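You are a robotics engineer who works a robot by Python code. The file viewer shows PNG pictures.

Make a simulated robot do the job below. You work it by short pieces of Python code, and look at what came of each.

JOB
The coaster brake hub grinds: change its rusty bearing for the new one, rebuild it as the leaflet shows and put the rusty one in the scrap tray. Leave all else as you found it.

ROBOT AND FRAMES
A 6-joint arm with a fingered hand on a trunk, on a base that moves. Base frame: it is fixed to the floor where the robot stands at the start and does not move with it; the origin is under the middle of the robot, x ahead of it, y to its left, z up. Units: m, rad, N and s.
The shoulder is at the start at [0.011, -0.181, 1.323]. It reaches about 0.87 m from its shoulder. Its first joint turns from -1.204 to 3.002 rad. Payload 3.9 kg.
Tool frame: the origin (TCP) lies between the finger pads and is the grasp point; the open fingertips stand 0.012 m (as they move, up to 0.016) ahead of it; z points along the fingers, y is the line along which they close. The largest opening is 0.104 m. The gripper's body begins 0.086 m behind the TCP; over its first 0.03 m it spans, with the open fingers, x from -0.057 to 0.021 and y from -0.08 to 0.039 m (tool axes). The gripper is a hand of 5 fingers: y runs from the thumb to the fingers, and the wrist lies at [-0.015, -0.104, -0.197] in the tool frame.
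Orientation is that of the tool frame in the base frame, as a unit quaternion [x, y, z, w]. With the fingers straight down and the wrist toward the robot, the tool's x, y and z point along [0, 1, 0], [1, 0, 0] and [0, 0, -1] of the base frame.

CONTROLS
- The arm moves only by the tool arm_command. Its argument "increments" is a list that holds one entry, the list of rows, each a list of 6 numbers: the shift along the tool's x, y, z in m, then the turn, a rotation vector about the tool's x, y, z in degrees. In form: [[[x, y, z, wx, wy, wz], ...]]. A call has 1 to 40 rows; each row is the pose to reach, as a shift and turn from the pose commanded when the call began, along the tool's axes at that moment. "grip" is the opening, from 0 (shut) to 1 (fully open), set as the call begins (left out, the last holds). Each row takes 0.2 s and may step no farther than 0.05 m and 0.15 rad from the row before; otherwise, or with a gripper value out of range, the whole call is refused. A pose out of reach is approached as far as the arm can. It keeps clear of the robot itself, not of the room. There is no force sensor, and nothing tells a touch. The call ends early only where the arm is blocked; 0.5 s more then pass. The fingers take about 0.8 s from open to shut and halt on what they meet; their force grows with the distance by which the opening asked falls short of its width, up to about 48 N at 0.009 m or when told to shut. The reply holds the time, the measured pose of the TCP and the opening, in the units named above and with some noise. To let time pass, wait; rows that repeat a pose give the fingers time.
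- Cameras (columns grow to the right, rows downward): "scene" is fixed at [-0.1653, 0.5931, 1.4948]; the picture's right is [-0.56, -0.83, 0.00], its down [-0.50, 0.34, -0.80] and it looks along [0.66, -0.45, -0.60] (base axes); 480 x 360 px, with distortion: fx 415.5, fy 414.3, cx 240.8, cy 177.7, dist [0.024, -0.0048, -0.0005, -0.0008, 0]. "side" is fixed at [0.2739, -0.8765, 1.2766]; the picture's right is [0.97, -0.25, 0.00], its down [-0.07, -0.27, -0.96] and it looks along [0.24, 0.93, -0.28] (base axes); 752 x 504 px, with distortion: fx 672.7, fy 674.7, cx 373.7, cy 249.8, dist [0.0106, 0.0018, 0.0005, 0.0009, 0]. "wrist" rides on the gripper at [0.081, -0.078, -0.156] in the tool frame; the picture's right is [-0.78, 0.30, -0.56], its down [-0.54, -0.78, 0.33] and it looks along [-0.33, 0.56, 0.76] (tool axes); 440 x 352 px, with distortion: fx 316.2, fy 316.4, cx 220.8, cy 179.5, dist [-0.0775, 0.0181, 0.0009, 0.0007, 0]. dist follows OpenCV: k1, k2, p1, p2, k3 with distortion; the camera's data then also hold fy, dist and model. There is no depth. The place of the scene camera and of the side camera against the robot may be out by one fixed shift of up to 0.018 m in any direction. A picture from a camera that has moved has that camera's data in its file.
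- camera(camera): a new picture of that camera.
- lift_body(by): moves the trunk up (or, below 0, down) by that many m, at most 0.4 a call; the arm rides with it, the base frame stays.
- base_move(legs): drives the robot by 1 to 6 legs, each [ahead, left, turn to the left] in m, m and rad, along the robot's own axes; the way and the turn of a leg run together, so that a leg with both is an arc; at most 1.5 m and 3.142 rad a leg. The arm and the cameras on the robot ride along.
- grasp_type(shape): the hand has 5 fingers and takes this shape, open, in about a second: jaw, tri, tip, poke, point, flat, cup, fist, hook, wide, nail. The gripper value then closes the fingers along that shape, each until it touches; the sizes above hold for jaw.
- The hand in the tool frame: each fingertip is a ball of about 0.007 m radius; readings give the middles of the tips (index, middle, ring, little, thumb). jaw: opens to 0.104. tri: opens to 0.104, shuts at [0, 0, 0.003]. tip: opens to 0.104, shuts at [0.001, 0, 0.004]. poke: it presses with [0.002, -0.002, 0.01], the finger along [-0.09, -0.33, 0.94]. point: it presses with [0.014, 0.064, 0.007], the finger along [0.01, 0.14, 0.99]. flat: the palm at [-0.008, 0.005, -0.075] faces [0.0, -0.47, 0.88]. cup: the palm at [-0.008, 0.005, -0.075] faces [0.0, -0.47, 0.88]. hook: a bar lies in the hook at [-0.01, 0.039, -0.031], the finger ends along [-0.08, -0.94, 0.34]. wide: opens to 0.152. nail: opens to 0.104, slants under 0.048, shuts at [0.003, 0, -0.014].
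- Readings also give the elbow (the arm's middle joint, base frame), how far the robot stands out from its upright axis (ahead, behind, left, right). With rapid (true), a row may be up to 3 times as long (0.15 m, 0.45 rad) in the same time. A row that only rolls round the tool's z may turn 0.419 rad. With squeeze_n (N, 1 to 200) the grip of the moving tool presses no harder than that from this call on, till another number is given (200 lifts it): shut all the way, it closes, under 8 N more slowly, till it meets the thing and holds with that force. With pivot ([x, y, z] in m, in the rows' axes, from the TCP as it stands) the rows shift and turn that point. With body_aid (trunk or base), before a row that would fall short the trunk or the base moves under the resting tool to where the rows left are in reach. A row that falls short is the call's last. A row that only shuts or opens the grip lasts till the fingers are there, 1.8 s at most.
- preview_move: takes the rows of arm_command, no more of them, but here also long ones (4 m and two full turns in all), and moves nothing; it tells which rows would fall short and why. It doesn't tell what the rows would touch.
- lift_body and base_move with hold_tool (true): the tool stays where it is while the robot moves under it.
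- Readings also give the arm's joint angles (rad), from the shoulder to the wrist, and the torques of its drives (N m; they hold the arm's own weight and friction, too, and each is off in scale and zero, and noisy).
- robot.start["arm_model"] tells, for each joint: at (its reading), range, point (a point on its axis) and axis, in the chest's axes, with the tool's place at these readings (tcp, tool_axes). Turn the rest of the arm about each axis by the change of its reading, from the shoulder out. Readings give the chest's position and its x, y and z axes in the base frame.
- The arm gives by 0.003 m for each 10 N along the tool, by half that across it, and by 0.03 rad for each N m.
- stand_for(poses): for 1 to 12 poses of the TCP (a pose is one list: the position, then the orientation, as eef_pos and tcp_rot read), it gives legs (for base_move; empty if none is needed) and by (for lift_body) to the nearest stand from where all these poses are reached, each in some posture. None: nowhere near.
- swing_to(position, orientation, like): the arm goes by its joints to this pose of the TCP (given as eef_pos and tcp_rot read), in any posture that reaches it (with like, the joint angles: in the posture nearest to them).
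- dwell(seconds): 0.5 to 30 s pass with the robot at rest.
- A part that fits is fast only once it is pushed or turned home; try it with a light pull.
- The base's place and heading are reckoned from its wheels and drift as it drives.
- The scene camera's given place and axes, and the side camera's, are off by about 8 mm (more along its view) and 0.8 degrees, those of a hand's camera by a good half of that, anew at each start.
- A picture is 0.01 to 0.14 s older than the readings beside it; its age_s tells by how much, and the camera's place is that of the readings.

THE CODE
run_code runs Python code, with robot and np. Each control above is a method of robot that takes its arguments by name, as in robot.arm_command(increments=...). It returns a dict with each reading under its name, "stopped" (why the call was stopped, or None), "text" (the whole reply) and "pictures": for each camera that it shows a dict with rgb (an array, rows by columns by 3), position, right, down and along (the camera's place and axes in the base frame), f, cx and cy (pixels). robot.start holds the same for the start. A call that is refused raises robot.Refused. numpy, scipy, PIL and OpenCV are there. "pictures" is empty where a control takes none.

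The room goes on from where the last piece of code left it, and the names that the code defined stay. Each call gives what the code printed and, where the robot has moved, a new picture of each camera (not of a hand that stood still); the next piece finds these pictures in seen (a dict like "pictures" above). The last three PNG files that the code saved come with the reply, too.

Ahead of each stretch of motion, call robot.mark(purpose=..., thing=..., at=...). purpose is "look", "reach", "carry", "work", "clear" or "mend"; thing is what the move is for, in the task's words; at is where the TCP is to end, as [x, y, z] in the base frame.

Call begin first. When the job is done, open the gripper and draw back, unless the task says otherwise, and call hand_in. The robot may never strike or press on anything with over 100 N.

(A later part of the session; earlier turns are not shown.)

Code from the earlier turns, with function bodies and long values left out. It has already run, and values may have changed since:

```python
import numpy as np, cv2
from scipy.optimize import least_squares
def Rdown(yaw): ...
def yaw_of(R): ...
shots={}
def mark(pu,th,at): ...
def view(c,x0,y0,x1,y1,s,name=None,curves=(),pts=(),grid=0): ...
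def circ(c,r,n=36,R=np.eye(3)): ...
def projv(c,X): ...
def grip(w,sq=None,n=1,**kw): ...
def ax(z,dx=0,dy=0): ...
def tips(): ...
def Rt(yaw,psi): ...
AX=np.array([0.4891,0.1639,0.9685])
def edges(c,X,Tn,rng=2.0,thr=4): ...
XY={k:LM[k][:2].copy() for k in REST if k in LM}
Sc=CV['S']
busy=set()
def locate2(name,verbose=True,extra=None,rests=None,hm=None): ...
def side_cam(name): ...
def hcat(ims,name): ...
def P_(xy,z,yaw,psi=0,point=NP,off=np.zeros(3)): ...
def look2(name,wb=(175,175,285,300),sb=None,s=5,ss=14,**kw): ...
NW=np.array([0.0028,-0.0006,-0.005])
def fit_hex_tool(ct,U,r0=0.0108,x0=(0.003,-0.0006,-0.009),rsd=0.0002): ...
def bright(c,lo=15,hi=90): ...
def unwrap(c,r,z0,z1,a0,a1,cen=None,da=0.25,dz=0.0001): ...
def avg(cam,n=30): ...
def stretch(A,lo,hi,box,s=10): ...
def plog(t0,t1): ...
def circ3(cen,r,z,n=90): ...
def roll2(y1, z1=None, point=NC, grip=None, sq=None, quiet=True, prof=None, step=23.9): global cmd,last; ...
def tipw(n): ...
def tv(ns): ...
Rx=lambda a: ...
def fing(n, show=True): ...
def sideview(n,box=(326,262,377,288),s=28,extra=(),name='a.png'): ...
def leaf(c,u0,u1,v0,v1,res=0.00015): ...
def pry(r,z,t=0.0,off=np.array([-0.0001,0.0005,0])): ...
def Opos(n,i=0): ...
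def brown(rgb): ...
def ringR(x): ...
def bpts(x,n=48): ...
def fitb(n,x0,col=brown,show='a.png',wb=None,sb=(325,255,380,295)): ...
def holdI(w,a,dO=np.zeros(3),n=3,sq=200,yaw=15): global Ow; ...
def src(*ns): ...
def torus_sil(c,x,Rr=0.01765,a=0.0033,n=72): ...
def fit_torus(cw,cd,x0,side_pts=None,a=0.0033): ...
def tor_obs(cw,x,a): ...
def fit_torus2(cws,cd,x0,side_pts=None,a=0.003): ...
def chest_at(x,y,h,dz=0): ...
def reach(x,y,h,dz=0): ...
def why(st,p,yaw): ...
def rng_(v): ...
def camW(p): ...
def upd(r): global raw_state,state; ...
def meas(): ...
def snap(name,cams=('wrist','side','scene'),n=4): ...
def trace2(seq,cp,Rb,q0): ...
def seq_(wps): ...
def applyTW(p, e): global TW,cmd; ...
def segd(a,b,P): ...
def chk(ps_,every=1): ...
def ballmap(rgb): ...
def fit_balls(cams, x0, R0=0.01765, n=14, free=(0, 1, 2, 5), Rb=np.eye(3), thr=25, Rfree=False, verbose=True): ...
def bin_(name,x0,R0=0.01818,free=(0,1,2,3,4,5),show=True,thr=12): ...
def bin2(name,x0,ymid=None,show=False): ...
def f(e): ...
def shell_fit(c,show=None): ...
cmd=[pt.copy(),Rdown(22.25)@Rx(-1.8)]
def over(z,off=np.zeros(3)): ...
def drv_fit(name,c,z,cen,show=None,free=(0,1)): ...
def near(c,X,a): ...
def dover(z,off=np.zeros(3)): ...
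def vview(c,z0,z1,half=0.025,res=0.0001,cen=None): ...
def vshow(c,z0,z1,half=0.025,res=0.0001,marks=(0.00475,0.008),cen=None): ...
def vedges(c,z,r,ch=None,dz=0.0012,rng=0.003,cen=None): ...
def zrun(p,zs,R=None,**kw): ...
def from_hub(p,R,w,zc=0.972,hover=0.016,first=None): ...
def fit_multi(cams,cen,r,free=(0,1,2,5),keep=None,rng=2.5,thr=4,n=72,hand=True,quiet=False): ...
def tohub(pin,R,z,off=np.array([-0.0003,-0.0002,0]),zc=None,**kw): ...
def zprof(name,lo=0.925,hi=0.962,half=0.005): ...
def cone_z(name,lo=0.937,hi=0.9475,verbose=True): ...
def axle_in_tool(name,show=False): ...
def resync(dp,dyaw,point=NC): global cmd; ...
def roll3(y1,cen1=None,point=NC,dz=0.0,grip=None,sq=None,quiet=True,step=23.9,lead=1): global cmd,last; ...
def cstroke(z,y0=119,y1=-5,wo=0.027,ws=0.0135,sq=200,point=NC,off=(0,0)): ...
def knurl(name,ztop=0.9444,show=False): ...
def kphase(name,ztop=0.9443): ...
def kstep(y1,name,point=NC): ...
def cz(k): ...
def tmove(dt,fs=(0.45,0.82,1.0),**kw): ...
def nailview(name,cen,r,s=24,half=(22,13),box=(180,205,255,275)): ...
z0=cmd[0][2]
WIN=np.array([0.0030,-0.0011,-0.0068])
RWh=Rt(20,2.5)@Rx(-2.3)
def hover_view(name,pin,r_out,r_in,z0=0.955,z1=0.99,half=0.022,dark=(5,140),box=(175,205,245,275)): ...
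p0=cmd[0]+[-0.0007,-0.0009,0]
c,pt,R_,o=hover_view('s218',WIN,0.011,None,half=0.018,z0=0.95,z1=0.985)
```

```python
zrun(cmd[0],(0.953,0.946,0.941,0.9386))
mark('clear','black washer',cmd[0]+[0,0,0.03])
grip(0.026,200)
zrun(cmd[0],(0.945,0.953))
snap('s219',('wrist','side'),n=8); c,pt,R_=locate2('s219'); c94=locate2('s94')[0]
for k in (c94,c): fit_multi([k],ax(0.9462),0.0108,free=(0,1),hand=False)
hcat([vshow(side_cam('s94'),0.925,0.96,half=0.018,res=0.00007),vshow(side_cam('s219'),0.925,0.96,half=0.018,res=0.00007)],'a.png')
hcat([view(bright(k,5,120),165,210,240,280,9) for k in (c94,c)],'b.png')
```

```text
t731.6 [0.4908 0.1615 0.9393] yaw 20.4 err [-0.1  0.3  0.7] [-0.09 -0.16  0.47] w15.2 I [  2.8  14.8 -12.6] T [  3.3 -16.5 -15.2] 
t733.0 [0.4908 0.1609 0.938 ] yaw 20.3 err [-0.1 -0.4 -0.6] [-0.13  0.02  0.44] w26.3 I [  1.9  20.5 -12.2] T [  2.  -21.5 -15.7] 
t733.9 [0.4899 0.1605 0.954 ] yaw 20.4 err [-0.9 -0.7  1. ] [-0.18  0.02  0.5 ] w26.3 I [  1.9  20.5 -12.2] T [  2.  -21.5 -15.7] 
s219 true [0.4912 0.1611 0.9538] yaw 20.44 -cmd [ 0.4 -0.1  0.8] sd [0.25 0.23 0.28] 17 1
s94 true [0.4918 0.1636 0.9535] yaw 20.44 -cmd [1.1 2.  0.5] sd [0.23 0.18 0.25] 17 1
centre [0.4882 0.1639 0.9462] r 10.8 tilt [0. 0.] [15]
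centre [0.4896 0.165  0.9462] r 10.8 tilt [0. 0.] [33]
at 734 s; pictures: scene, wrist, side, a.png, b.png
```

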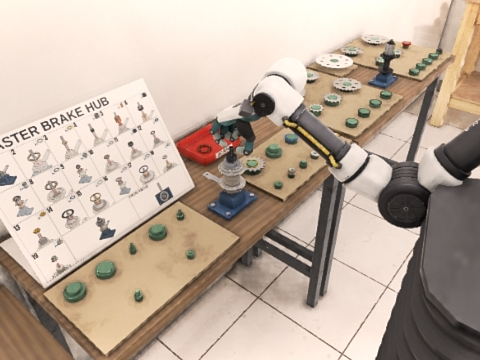

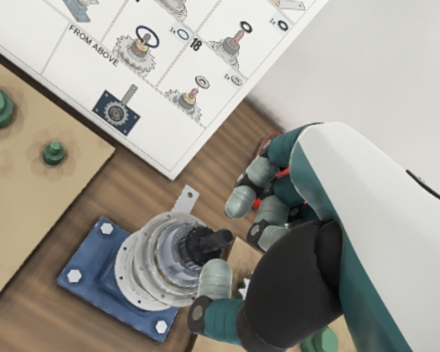

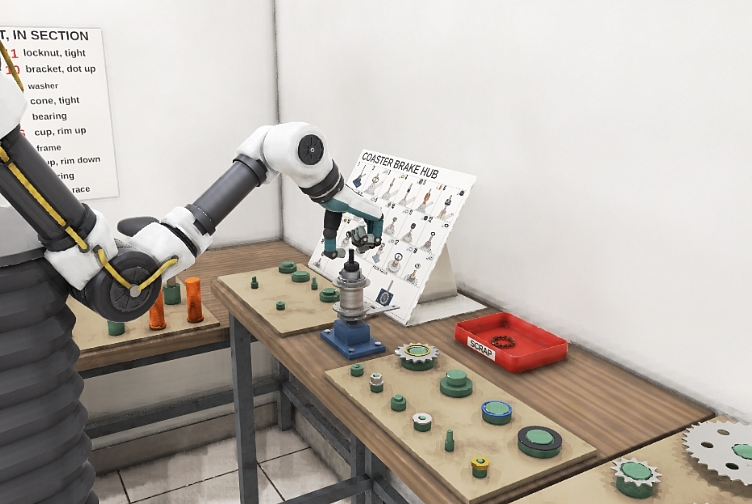

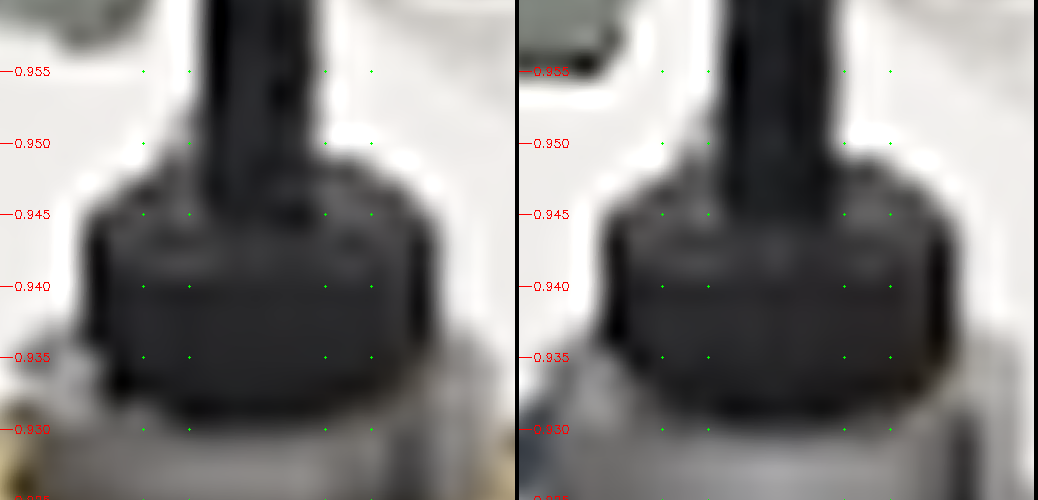

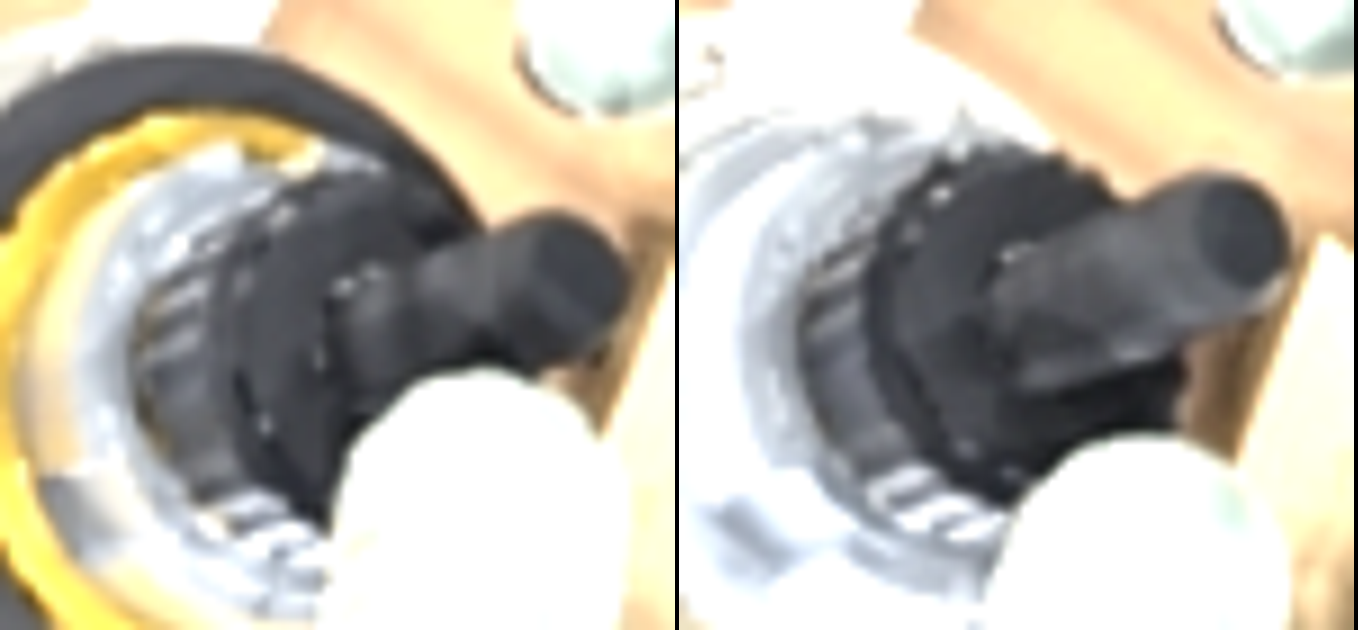

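```python
RL=Rdown(20)
pL=np.r_[XY['r6'],0.8221]-RL@np.array([0.0032,-0.0007,-0.0057])
mark('reach','locknut',pL)
from_hub(pL-[0.002,0.0005,0],RL,0.025,hover=0.013)
c,pt,R_=look2('s220',wb=(175,195,265,295),s=8,ss=16); tips(); cd=side_cam('s220')
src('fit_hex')
print([(k,round(v['state']['time_s']),v['cmd'][0].round(4),round(yaw_of(v['cmd'][1]))) for k,v in shots.items() if 'cmd' in v and 150<v['state']['time_s']<258])
```

```text
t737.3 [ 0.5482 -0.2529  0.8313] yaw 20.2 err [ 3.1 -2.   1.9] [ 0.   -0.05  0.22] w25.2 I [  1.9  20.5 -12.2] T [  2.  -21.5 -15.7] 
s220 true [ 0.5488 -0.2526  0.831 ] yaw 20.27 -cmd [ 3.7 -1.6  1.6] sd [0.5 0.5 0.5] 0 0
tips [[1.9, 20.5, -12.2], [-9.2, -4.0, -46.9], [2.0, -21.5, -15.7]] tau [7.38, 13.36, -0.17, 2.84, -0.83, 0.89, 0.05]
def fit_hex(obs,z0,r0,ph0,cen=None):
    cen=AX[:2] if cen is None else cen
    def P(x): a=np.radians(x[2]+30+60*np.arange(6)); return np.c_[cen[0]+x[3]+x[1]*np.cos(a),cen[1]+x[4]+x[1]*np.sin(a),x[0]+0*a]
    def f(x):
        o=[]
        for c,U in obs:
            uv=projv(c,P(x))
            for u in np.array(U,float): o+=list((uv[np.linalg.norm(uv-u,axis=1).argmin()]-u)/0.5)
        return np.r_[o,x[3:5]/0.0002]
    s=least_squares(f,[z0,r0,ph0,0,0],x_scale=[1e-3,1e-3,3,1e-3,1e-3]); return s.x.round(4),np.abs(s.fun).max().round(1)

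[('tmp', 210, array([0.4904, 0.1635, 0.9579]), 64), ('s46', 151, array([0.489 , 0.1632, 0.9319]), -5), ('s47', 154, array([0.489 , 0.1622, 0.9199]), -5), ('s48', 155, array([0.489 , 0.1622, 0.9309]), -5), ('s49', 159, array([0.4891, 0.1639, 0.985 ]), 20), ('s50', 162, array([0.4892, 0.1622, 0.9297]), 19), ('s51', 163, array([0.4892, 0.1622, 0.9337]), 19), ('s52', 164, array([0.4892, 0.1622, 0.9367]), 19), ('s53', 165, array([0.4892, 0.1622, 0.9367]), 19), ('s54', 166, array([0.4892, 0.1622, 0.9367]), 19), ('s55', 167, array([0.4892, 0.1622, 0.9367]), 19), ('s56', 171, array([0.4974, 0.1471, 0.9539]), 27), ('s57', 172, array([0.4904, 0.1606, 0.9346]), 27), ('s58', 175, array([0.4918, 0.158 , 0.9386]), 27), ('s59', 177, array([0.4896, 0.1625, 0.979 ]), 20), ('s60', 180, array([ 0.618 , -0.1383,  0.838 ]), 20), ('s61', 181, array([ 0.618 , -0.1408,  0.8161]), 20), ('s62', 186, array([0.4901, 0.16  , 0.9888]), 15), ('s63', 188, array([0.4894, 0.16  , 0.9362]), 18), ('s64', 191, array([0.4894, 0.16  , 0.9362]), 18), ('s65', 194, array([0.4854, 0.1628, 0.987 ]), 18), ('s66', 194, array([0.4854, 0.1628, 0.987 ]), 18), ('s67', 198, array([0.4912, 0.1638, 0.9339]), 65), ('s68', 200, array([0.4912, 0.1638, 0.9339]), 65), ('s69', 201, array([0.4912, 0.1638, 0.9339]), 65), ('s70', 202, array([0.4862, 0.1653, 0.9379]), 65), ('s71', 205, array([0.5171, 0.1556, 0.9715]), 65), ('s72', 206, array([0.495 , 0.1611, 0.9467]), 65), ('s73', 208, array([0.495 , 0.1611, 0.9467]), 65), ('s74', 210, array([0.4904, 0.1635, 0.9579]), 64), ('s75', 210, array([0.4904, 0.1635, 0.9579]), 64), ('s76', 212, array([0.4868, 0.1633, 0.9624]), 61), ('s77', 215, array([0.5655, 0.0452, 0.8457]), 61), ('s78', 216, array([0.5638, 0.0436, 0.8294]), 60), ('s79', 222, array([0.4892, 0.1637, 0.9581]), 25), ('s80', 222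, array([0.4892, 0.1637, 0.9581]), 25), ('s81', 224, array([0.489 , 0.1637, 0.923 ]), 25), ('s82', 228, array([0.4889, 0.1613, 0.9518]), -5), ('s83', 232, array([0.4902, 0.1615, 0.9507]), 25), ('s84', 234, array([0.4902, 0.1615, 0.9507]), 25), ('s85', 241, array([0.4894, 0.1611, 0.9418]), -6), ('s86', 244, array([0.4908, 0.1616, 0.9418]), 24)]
at 737 s; pictures: scene, wrist, side, s220.png
```

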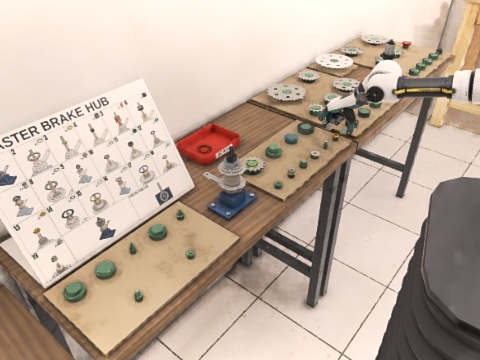

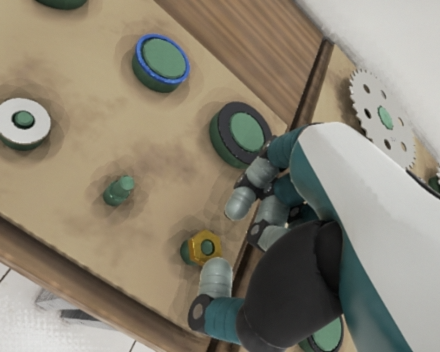

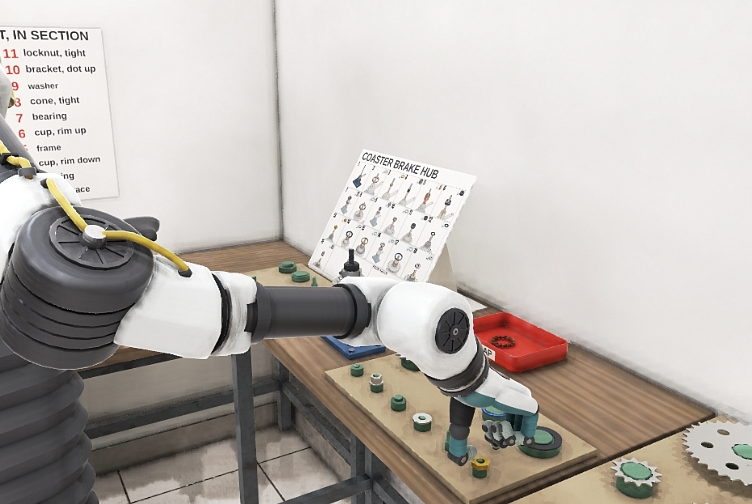

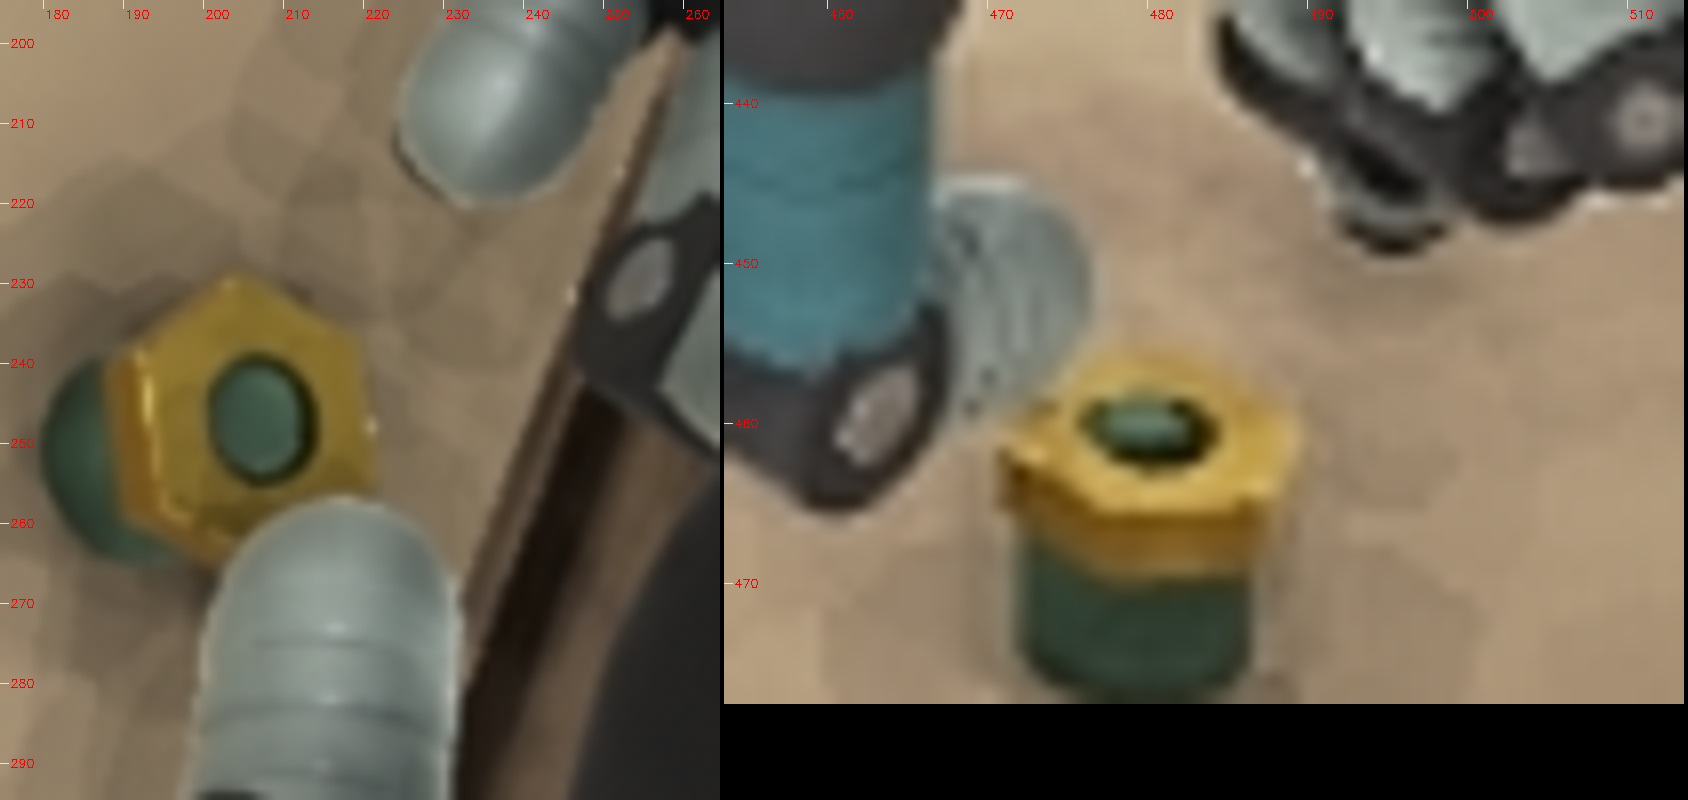

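```python
for k in ('r5','r1','L4'): busy.discard(k)
def hexpts(x,af,m=7):
    # x: centre(3), phase of a flat's normal (deg)
    P=[];T=[]
    for i in range(6):
        a=np.radians(x[3]+60*i); n=np.array([np.cos(a),np.sin(a),0]); t=np.array([-n[1],n[0],0])
        for s in np.linspace(-0.75,0.75,m): P.append(x[:3]+n*af/2+t*s*af/2/np.sqrt(3)); T.append(t)
    return np.array(P),np.array(T)
def fit_hexe(cams,x0,af=0.019,free=(0,1,2,3),rng=2.5,thr=3,quiet=False,keep=None):
    x=np.array(x0,float); fr=list(free)
    for it in range(5):
        X,Tn=hexpts(x,af); ob=[]
        for c in cams:
            u,nr,w=edges(c,X,Tn,rng if it<3 else 1.2,thr)
            if keep is not None: w=w*keep(c,X)
            ob.append((u,nr,w))
        def f(y):
            z=x.copy(); z[fr]=y; X=hexpts(z,af)[0]
            return np.concatenate([((projv(c,X)-u)*nr).sum(1)*w/0.3 for c,(u,nr,w) in zip(cams,ob)]+[(z-x0)/[0.003,0.003,0.003,20]])
        s=least_squares(f,x[fr],loss='cauchy',x_scale=np.array([1e-3]*3+[2])[fr]); x[fr]=s.x
    if not quiet: print('hex',x[:3].round(4),'flats %.1f'%(x[3]%60),'cost %.1f'%s.cost,[round(o[2].sum()) for o in ob])
    return x,hexpts(x,af,14)[0],s.cost
def nothumb(c,X):
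    if c['rgb'].shape[1]!=440: return np.ones(len(X))
    uv=projv(c,X); px=c['rgb'][np.clip(uv[:,1].round().astype(int),0,351),np.clip(uv[:,0].round().astype(int),0,439)].astype(float)
    return ~((np.abs(uv[:,0]-215.5)<18)&(uv[:,1]>255+np.abs(uv[:,0]-217)**2/25))
c,pt,R_=locate2('s220')
x,Xh,_=fit_hexe([c,cd],np.r_[XY['r6'],0.8261,20],keep=nothumb); print('in tool',(R_.T@(x[:3]-pt)*1e3).round(1))
cu=[(Xh,(255,0,0))]; u=projv(cd,x[:3]).round().astype(int)
hcat([view(bright(c,5,200),175,215,235,275,11,curves=cu),view(cd,u[0]-14,u[1]-10,u[0]+14,u[1]+18,24,curves=cu)],'a.png')
# original phase of the locknut on the hub
ims=[]
for k in ('s59','s62','s79'):
    ck=locate2(k,verbose=False)[0]
    best=min((fit_hexe([ck],np.r_[ax(0.9517),ph],free=(0,1,3),quiet=True,keep=nothumb) for ph in range(0,60,10)),key=lambda r:r[2]); print(k,best[0].round(4),round(best[0][3]%60,1),round(best[2],1))
    u=projv(ck,ax(0.9517)).round().astype(int); ims.append(view(ck,u[0]-25,u[1]-25,u[0]+25,u[1]+25,10,curves=[(best[1],(255,0,0))]))
hcat(ims,'b.png')
```

```text
s220 true [ 0.5489 -0.2521  0.831 ] yaw 20.27 -cmd [ 3.8 -1.1  1.6] sd [0.3  0.25 0.47] 0 1
hex [ 0.5451 -0.2496  0.8274] flats 20.2 cost 28.0 [25, 38]
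in tool [ 3.6 -2.8  3.6]
s59 [ 0.4893  0.1639  0.9517 47.3735] 47.4 10.1
s62 [  0.4893   0.1643   0.9517 -12.2966] 47.7 12.3
s79 [ 0.4891  0.1647  0.9517 42.5664] 42.6 10.3
at 737 s; pictures: a.png, b.png
```

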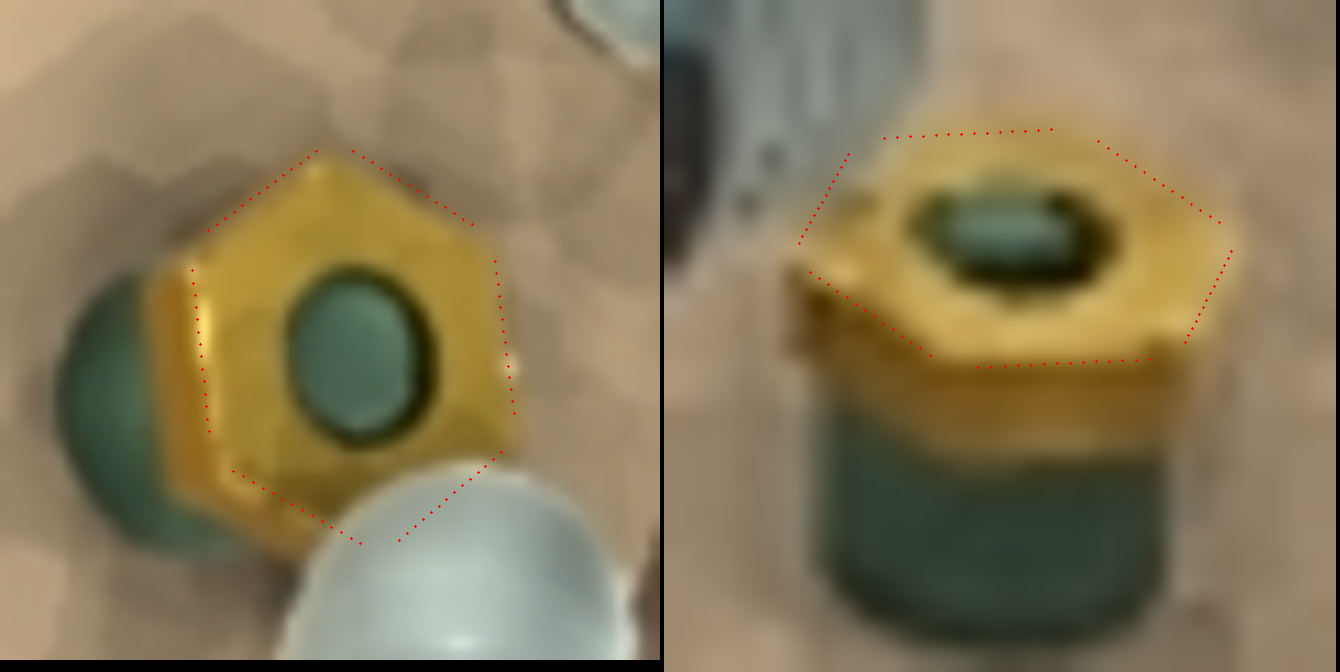

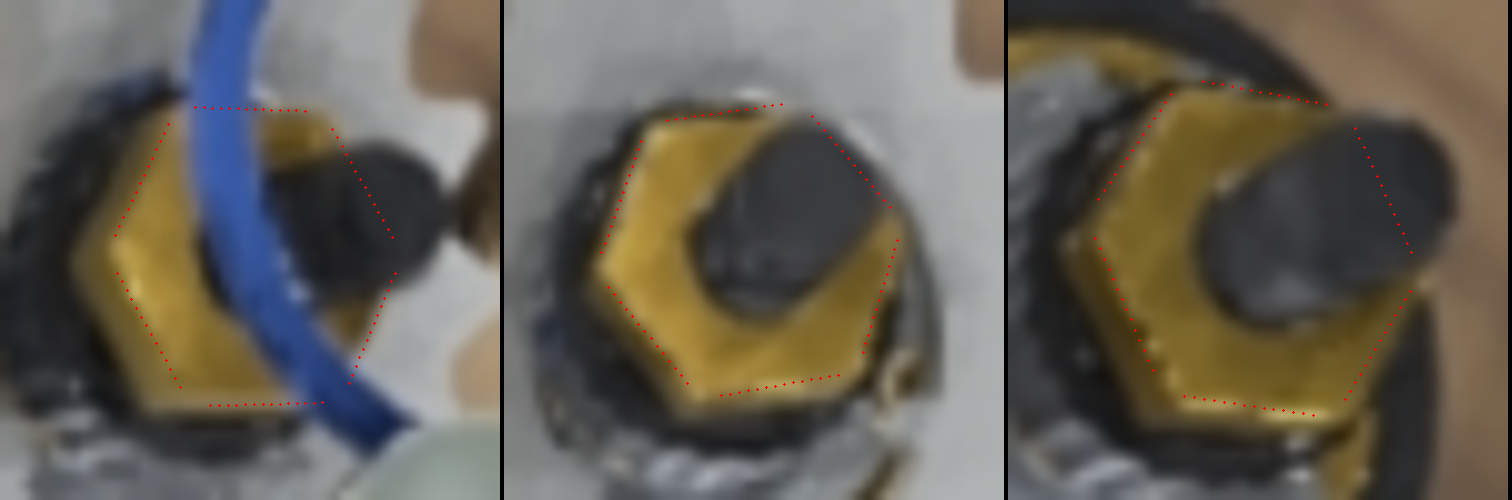

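```python
tmove([0.0003,-0.0020,0.0132])
grip(0.006,12)
mark('carry','locknut',ax(0.946))
z0=cmd[0][2]; zrun(cmd[0],(z0+0.003,z0+0.008,z0+0.015))
snap('s221',('wrist','side'),n=6); c,pt,R_=locate2('s221'); cd=side_cam('s221')
x,Xh,_=fit_hexe([c,cd],np.r_[pt+R_@np.array([0.0032,-0.0007,-0.0092]),20],keep=nothumb); LIN=R_.T@(x[:3]-pt); print('in tool',(LIN*1e3).round(1))
cu=[(Xh,(255,0,0))]; u=projv(cd,x[:3]).round().astype(int)
hcat([view(bright(c,5,200),185,210,245,270,11,curves=cu),view(cd,u[0]-18,u[1]-12,u[0]+18,u[1]+16,24,curves=cu)],'a.png')
```

```text
t739.0 [ 0.547  -0.2527  0.8176] yaw 20.1 err [ 3.9 -1.3  1.4] [-0.08 -0.    0.15] w25.2 I [  1.9  20.5 -12.2] T [  2.  -21.5 -15.7] 
t740.2 [ 0.5466 -0.2503  0.8178] yaw 20.2 err [3.5 1.1 1.6] [-0.03 -0.17  0.25] w14.2 I [  2.5  14.  -12.4] T [  2.4 -16.  -14.8] 
t741.2 [ 0.5473 -0.2513  0.8321] yaw 20.2 err [4.2 0.1 0.9] [-0.06 -0.04  0.2 ] w12.4 I [  2.9  12.9 -13. ] T [  3.5 -16.3 -14.4] 
s221 true [ 0.5466 -0.2501  0.8338] yaw 20.25 -cmd [3.4 1.3 2.6] sd [0.3  0.11 0.55] 0 2
hex [ 0.5445 -0.2477  0.8409] flats 17.4 cost 22.8 [24, 34]
in tool [ 2.9 -1.1 -7.2]
at 741 s; pictures: scene, wrist, side, a.png
```

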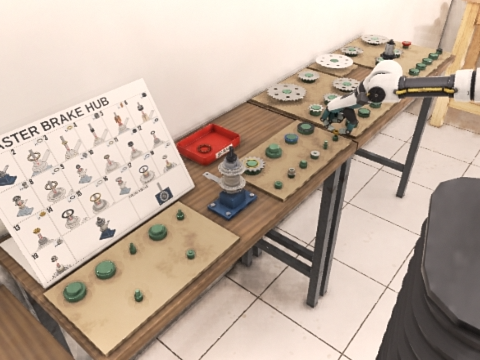

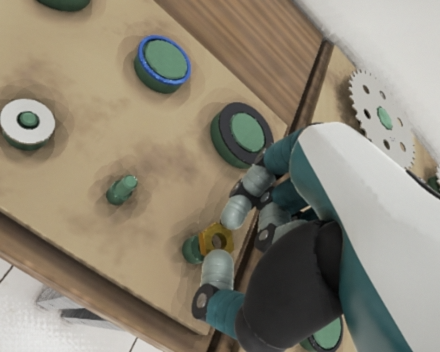

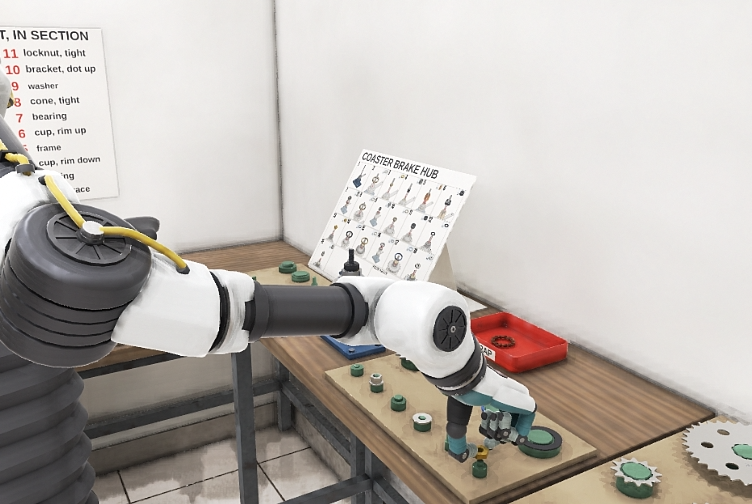

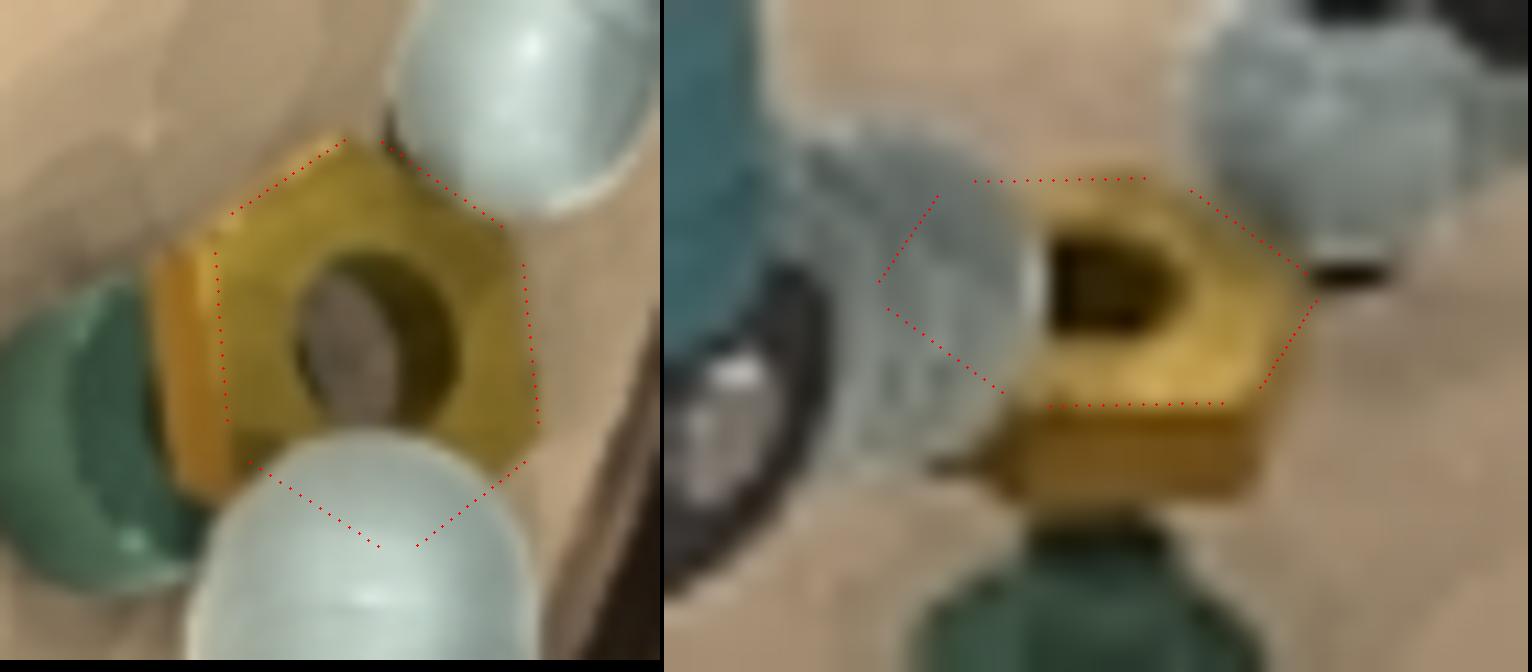

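```python
LIN=np.array([0.0030,-0.0012,-0.0077])
tohub(LIN,Rdown(20),0.9725,off=np.array([0.0003,0.0002,0]),zc=0.980)
c,pt,R_,o=hover_view('s222',LIN,None,0.0049,half=0.018,dark=(5,200)); cd=side_cam('s222')
x,Xh,_=fit_hexe([c,cd],np.r_[pt+R_@LIN,18],keep=nothumb); print('in tool',(R_.T@(x[:3]-pt)*1e3).round(1),'-ax',((x[:2]-AX[:2])*1e3).round(2))
```

```text
t745.0 [0.4909 0.1596 0.9737] yaw 20.3 err [-0.  -1.7  1.2] [-0.07  0.01  0.25] w12.3 I [  2.9  12.9 -13. ] T [  3.5 -16.3 -14.4] 
s222 true [0.4923 0.1618 0.9735] yaw 20.24 -cmd [1.4 0.5 1. ] sd [0.37 0.23 0.3 ] 19 2
r 4.9 in tool [ 3.4 -1.8 -7.7] -ax [0.34 0.53] z 0.9812
hex [0.4904 0.164  0.9801] flats 21.5 cost 16.8 [27, 26]
in tool [ 2.7 -1.1 -6.6] -ax [1.27 0.09]
at 745 s; pictures: scene, wrist, side, a.png
```

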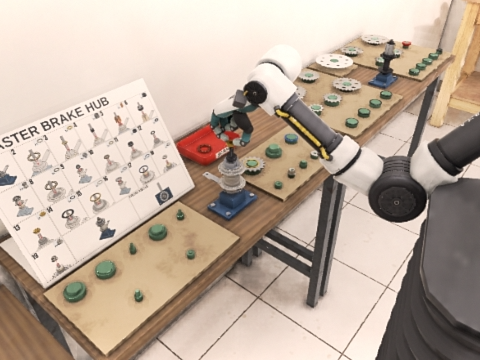

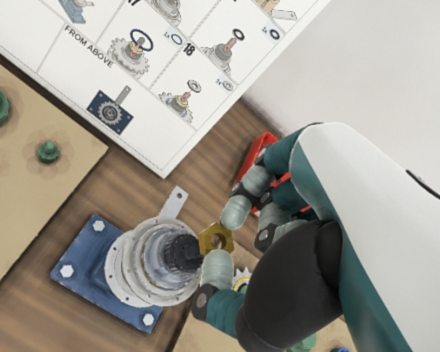

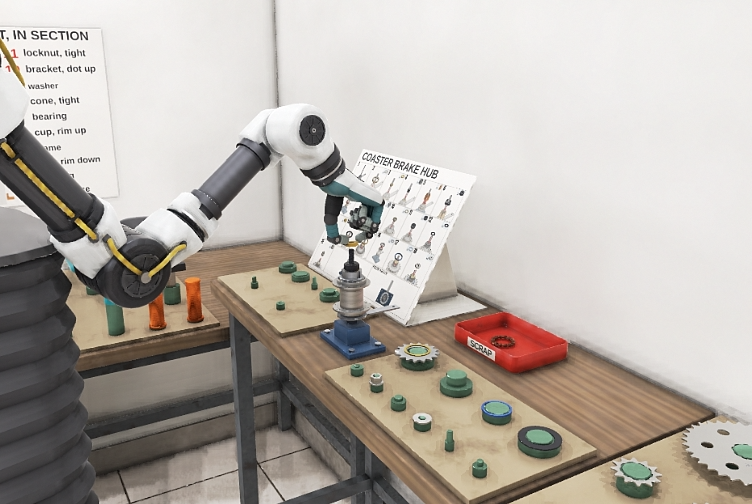

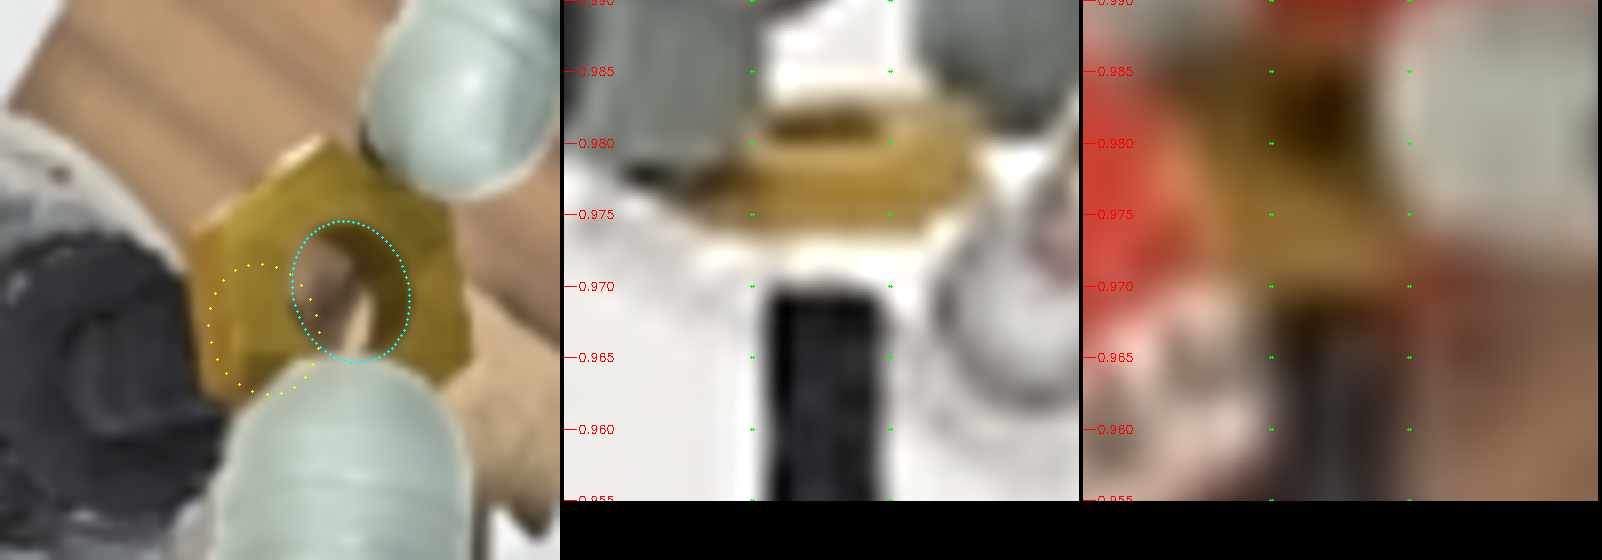

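```python
p0=cmd[0]+[-0.0005,-0.0006,0]
zrun(p0,(0.9705,0.9685,0.9665,0.9645,0.9625)); tips()
c,pt,R_,o=hover_view('s223',LIN,None,None,half=0.018,z0=0.95,z1=0.985,dark=(5,200)); cd=side_cam('s223')
x,Xh,_=fit_hexe([c,cd],np.r_[pt+R_@LIN,18],keep=nothumb); print('in tool',(R_.T@(x[:3]-pt)*1e3).round(1),'-ax',((x[:2]-AX[:2])*1e3).round(2))
```

```text
t746.6 [0.4897 0.1616 0.9629] yaw 20.2 err [-0.7  1.   0.4] [-0.1  -0.02  0.19] w12.3 I [  2.9  12.9 -13. ] T [  2.2 -15.7 -14.4] 
tips [[2.9, 12.9, -13.0], [-8.2, -3.0, -58.9], [2.2, -15.7, -14.4]] tau [16.85, -0.23, -0.13, 5.38, -0.86, 0.57, -0.03]
s223 true [0.4912 0.1615 0.9628] yaw 20.23 -cmd [0.8 0.8 0.3] sd [0.28 0.2  0.3 ] 17 2
Traceback (most recent call last):
  File "code338", line 4, in <module>
    c,pt,R_,o=hover_view('s223',LIN,None,None,half=0.018,z0=0.95,z1=0.985,dark=(5,200)); cd=side_cam('s223')
              ~~~~~~~~~~^^^^^^^^^^^^^^^^^^^^^^^^^^^^^^^^^^^^^^^^^^^^^^^^^^^^^^^^^^^^^^^
  File "code331", line 12, in hover_view
    hcat([view(bright(c,*dark),*box,8,curves=cu),vshow(cd,z0,z1,half=half,res=0.00007,marks=mk),vshow(sc,z0,z1,half=half,res=0.00007,marks=mk)],'a.png'); return c,pt,R_,out
                                                 ~~~~~^^^^^^^^^^^^^^^^^^^^^^^^^^^^^^^^^^^^^^^^^
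  File "code301", line 14, in vshow
    for s in (-1,1): cv2.circle(im,(int(round(m+s*r/res)),Y),1,(0,255,0),-1)
                                                ~^~
TypeError: unsupported operand type(s) for *: 'int' and 'NoneType'
at 747 s; pictures: scene, wrist, side
```

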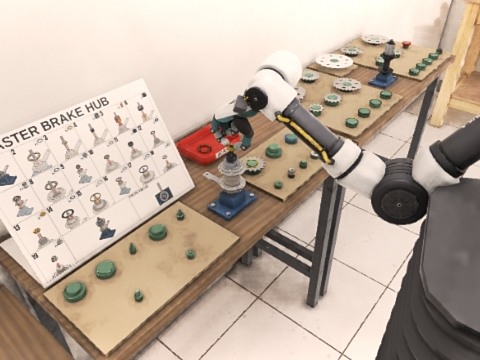

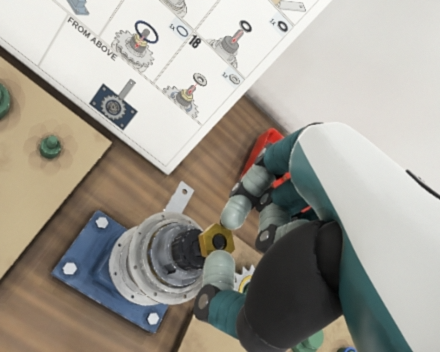

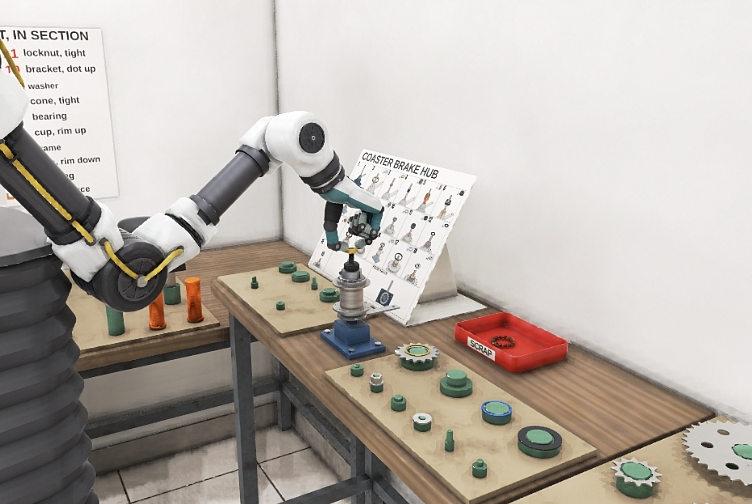

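```python
c,pt,R_=locate2('s223'); cd=side_cam('s223')
x,Xh,_=fit_hexe([c,cd],np.r_[pt+R_@LIN,18],keep=nothumb); print('in tool',(R_.T@(x[:3]-pt)*1e3).round(1),'-ax',((x[:2]-AX[:2])*1e3).round(2))
hcat([view(c,175,205,245,275,8,curves=[(Xh,(255,0,0))]),vshow(cd,0.945,0.985,half=0.018,res=0.00007)],'a.png')
```

```text
s223 true [0.4912 0.1615 0.9628] yaw 20.23 -cmd [0.8 0.8 0.3] sd [0.28 0.2  0.3 ] 17 2
hex [0.4891 0.1632 0.9698] flats 24.6 cost 19.6 [27, 28]
in tool [ 2.4 -1.4 -7. ] -ax [-0.03 -0.68]
at 747 s; pictures: a.png
```

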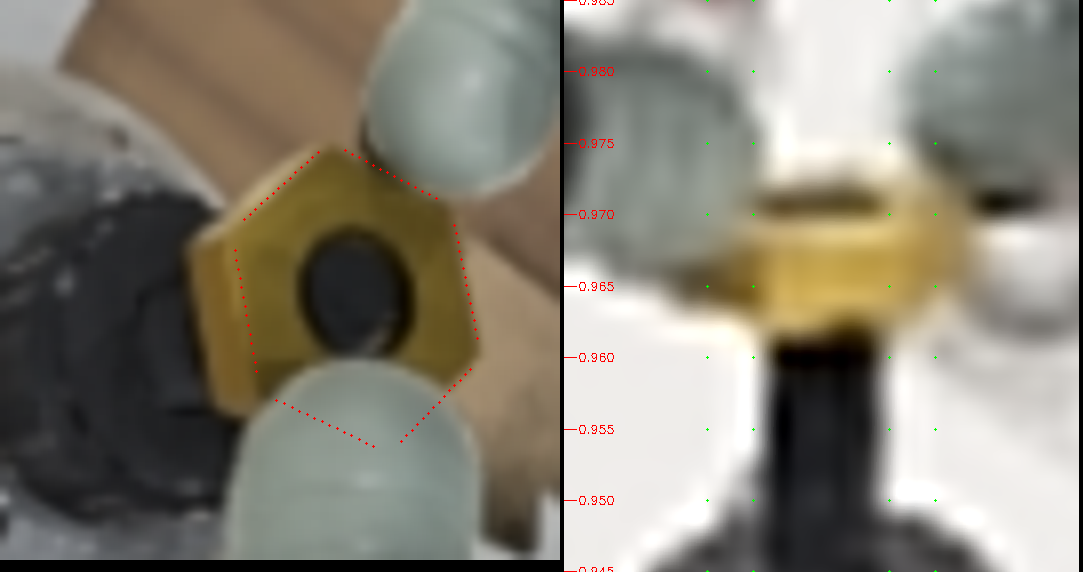

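```python
zrun(cmd[0],(0.957,0.952,0.949,0.9478)); tips()
mark('work','locknut',P_(AX,0.9475,-4,0,NW)[0])
NL=np.array([0.0029,-0.0008,-0.0057])
def nutlook(name,ztop,ph,af=0.019,show=True):
    snap(name,('wrist','side'),n=5); c,pt,R_=locate2(name,verbose=False); cd=side_cam(name)
    best=None
    for p_ in (ph-12,ph,ph+12):
        r=fit_hexe([c,cd],np.r_[ax(ztop),p_],af=af,keep=nothumb,quiet=True)
        if best is None or r[2]<best[2]: best=r
    x=best[0]; r2=fit_hexe([c],np.r_[ax(x[2]),x[3]],af=af,free=(2,3),keep=nothumb,quiet=True)[0]
    print('   %s top z %.4f (on axis %.4f) flats %.1f hand %.1f in tool'%(name,x[2],r2[2],x[3],yaw_of(R_)),(R_.T@(x[:3]-pt)*1e3).round(1),'true-cmd',((pt-cmd[0])*1e3).round(1))
    if show: hcat([view(c,180,205,250,275,8,curves=[(best[1],(255,0,0))]),vshow(cd,0.935,0.975,half=0.018,res=0.00007)],'a.png')
    return x
x=nutlook('n0',0.9557,22,show=False)
roll3(-4,None,NL,quiet=False)
x=nutlook('n1',0.9556,-2,show=False)
```

```text
t747.5 [0.4887 0.1614 0.9488] yaw 20.2 err [-1.7  0.7  1. ] [-0.03  0.05  0.18] w12.0 I [  2.9  12.9 -13. ] T [  2.2 -15.7 -14.4] 
tips [[2.9, 12.9, -13.0], [-8.2, -3.0, -58.9], [2.2, -15.7, -14.4]] tau [16.04, 0.0, -0.14, 5.37, -0.79, 0.4, -0.02]
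   n0 top z 0.9523 (on axis 0.9502) flats 24.6 hand 20.2 in tool [ 0.7  0.2 -3.6] true-cmd [1.1 1.2 0.9]
t748.2 z 0.9535 yaw -3.8 err [ 0.7 -0.3  0. ] w12.3 I [  2.9  12.9 -13. ] T [  0.7 -14.8 -14.2] [-0.83, 0.19, 0.01]  []
   n1 top z 0.9557 (on axis 0.9566) flats 1.0 hand -3.7 in tool [ 2.  -1.1 -7.1] true-cmd [1.3 1.2 0.9]
at 748 s; pictures: scene, wrist, side
```

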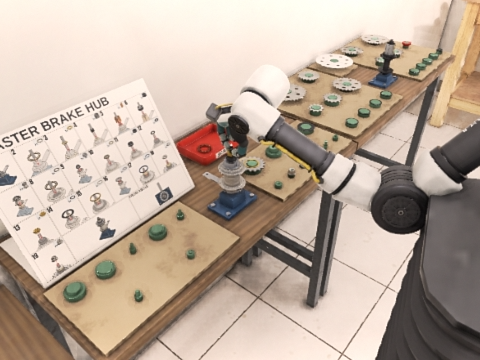

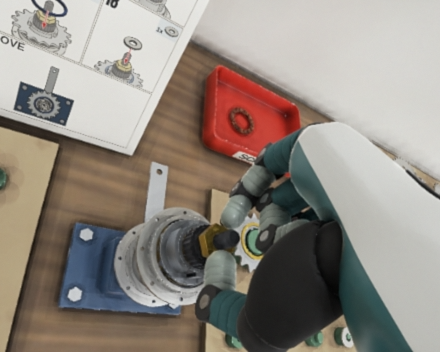

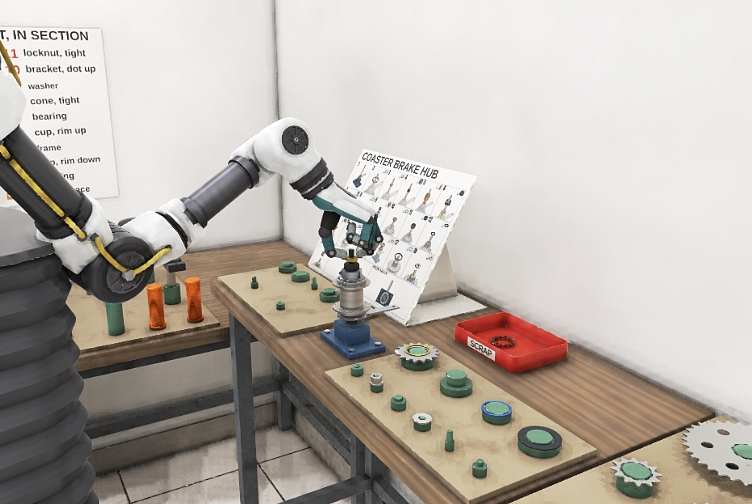

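```python
resync([0.0009,0.0009,0.0003],0.25,NL)
def nut_stroke(ztop,flats,name,dn=0.0030,wo=0.025,ws=0.008,sq=14,af=0.019,point=NL,span=119.5,show=False):
    y0=min(120.0,(flats-1+10)%60-10+120 if (flats-1+10)%60-10<=5 else (flats-1+10)%60-10+60); y1=max(y0-span,-5)
    roll3(y0,ax(ztop-dn),point,grip=wo,sq=200); grip(ws,sq,quiet=True); roll3(y1,None,point,quiet=False)
    return nutlook(name,ztop-0.0003,y1+3,af=af,show=show)
zt=0.9556; fl=1.0
for i in range(2,5):
    x=nut_stroke(zt,fl,'n%d'%i,show=(i==4)); zt-=0.00033; fl=x[3]
```

```text
t753.1 z 0.9526 yaw 0.8 err [-0.2  0.8  0.3] w12.7 I [  3.   13.8 -13.1] T [  3.5 -16.7 -14. ] [-0.88, 0.7, 0.03]  []
   n2 top z 0.9570 (on axis 0.9562) flats -0.7 hand 0.8 in tool [ 2.7 -1.6 -9.1] true-cmd [0.3 0.6 1. ]
t759.2 z 0.9523 yaw -0.7 err [-0.4 -0.5  2.3] w13.6 I [  3.9  13.8 -13.4] T [  3.1 -15.7 -15.3] [-1.02, 0.33, -0.02]  []
   n3 top z 0.9568 (on axis 0.9559) flats 16.4 hand -0.8 in tool [ 3.8 -1.2 -9.1] true-cmd [0.2 0.3 1.1]
t763.8 z 0.9519 yaw -5.0 err [-0.8 -3.3  0.7] w13.1 I [  4.3  14.2 -13.5] T [  3.  -16.2 -14.4] [-0.69, 0.67, 0.08]  []
   n4 top z 0.9545 (on axis 0.9555) flats -15.3 hand -5.0 in tool [ 3.6  0.7 -7.8] true-cmd [-0.1 -0.9  0.5]
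at 764 s; pictures: scene, wrist, side, a.png
```

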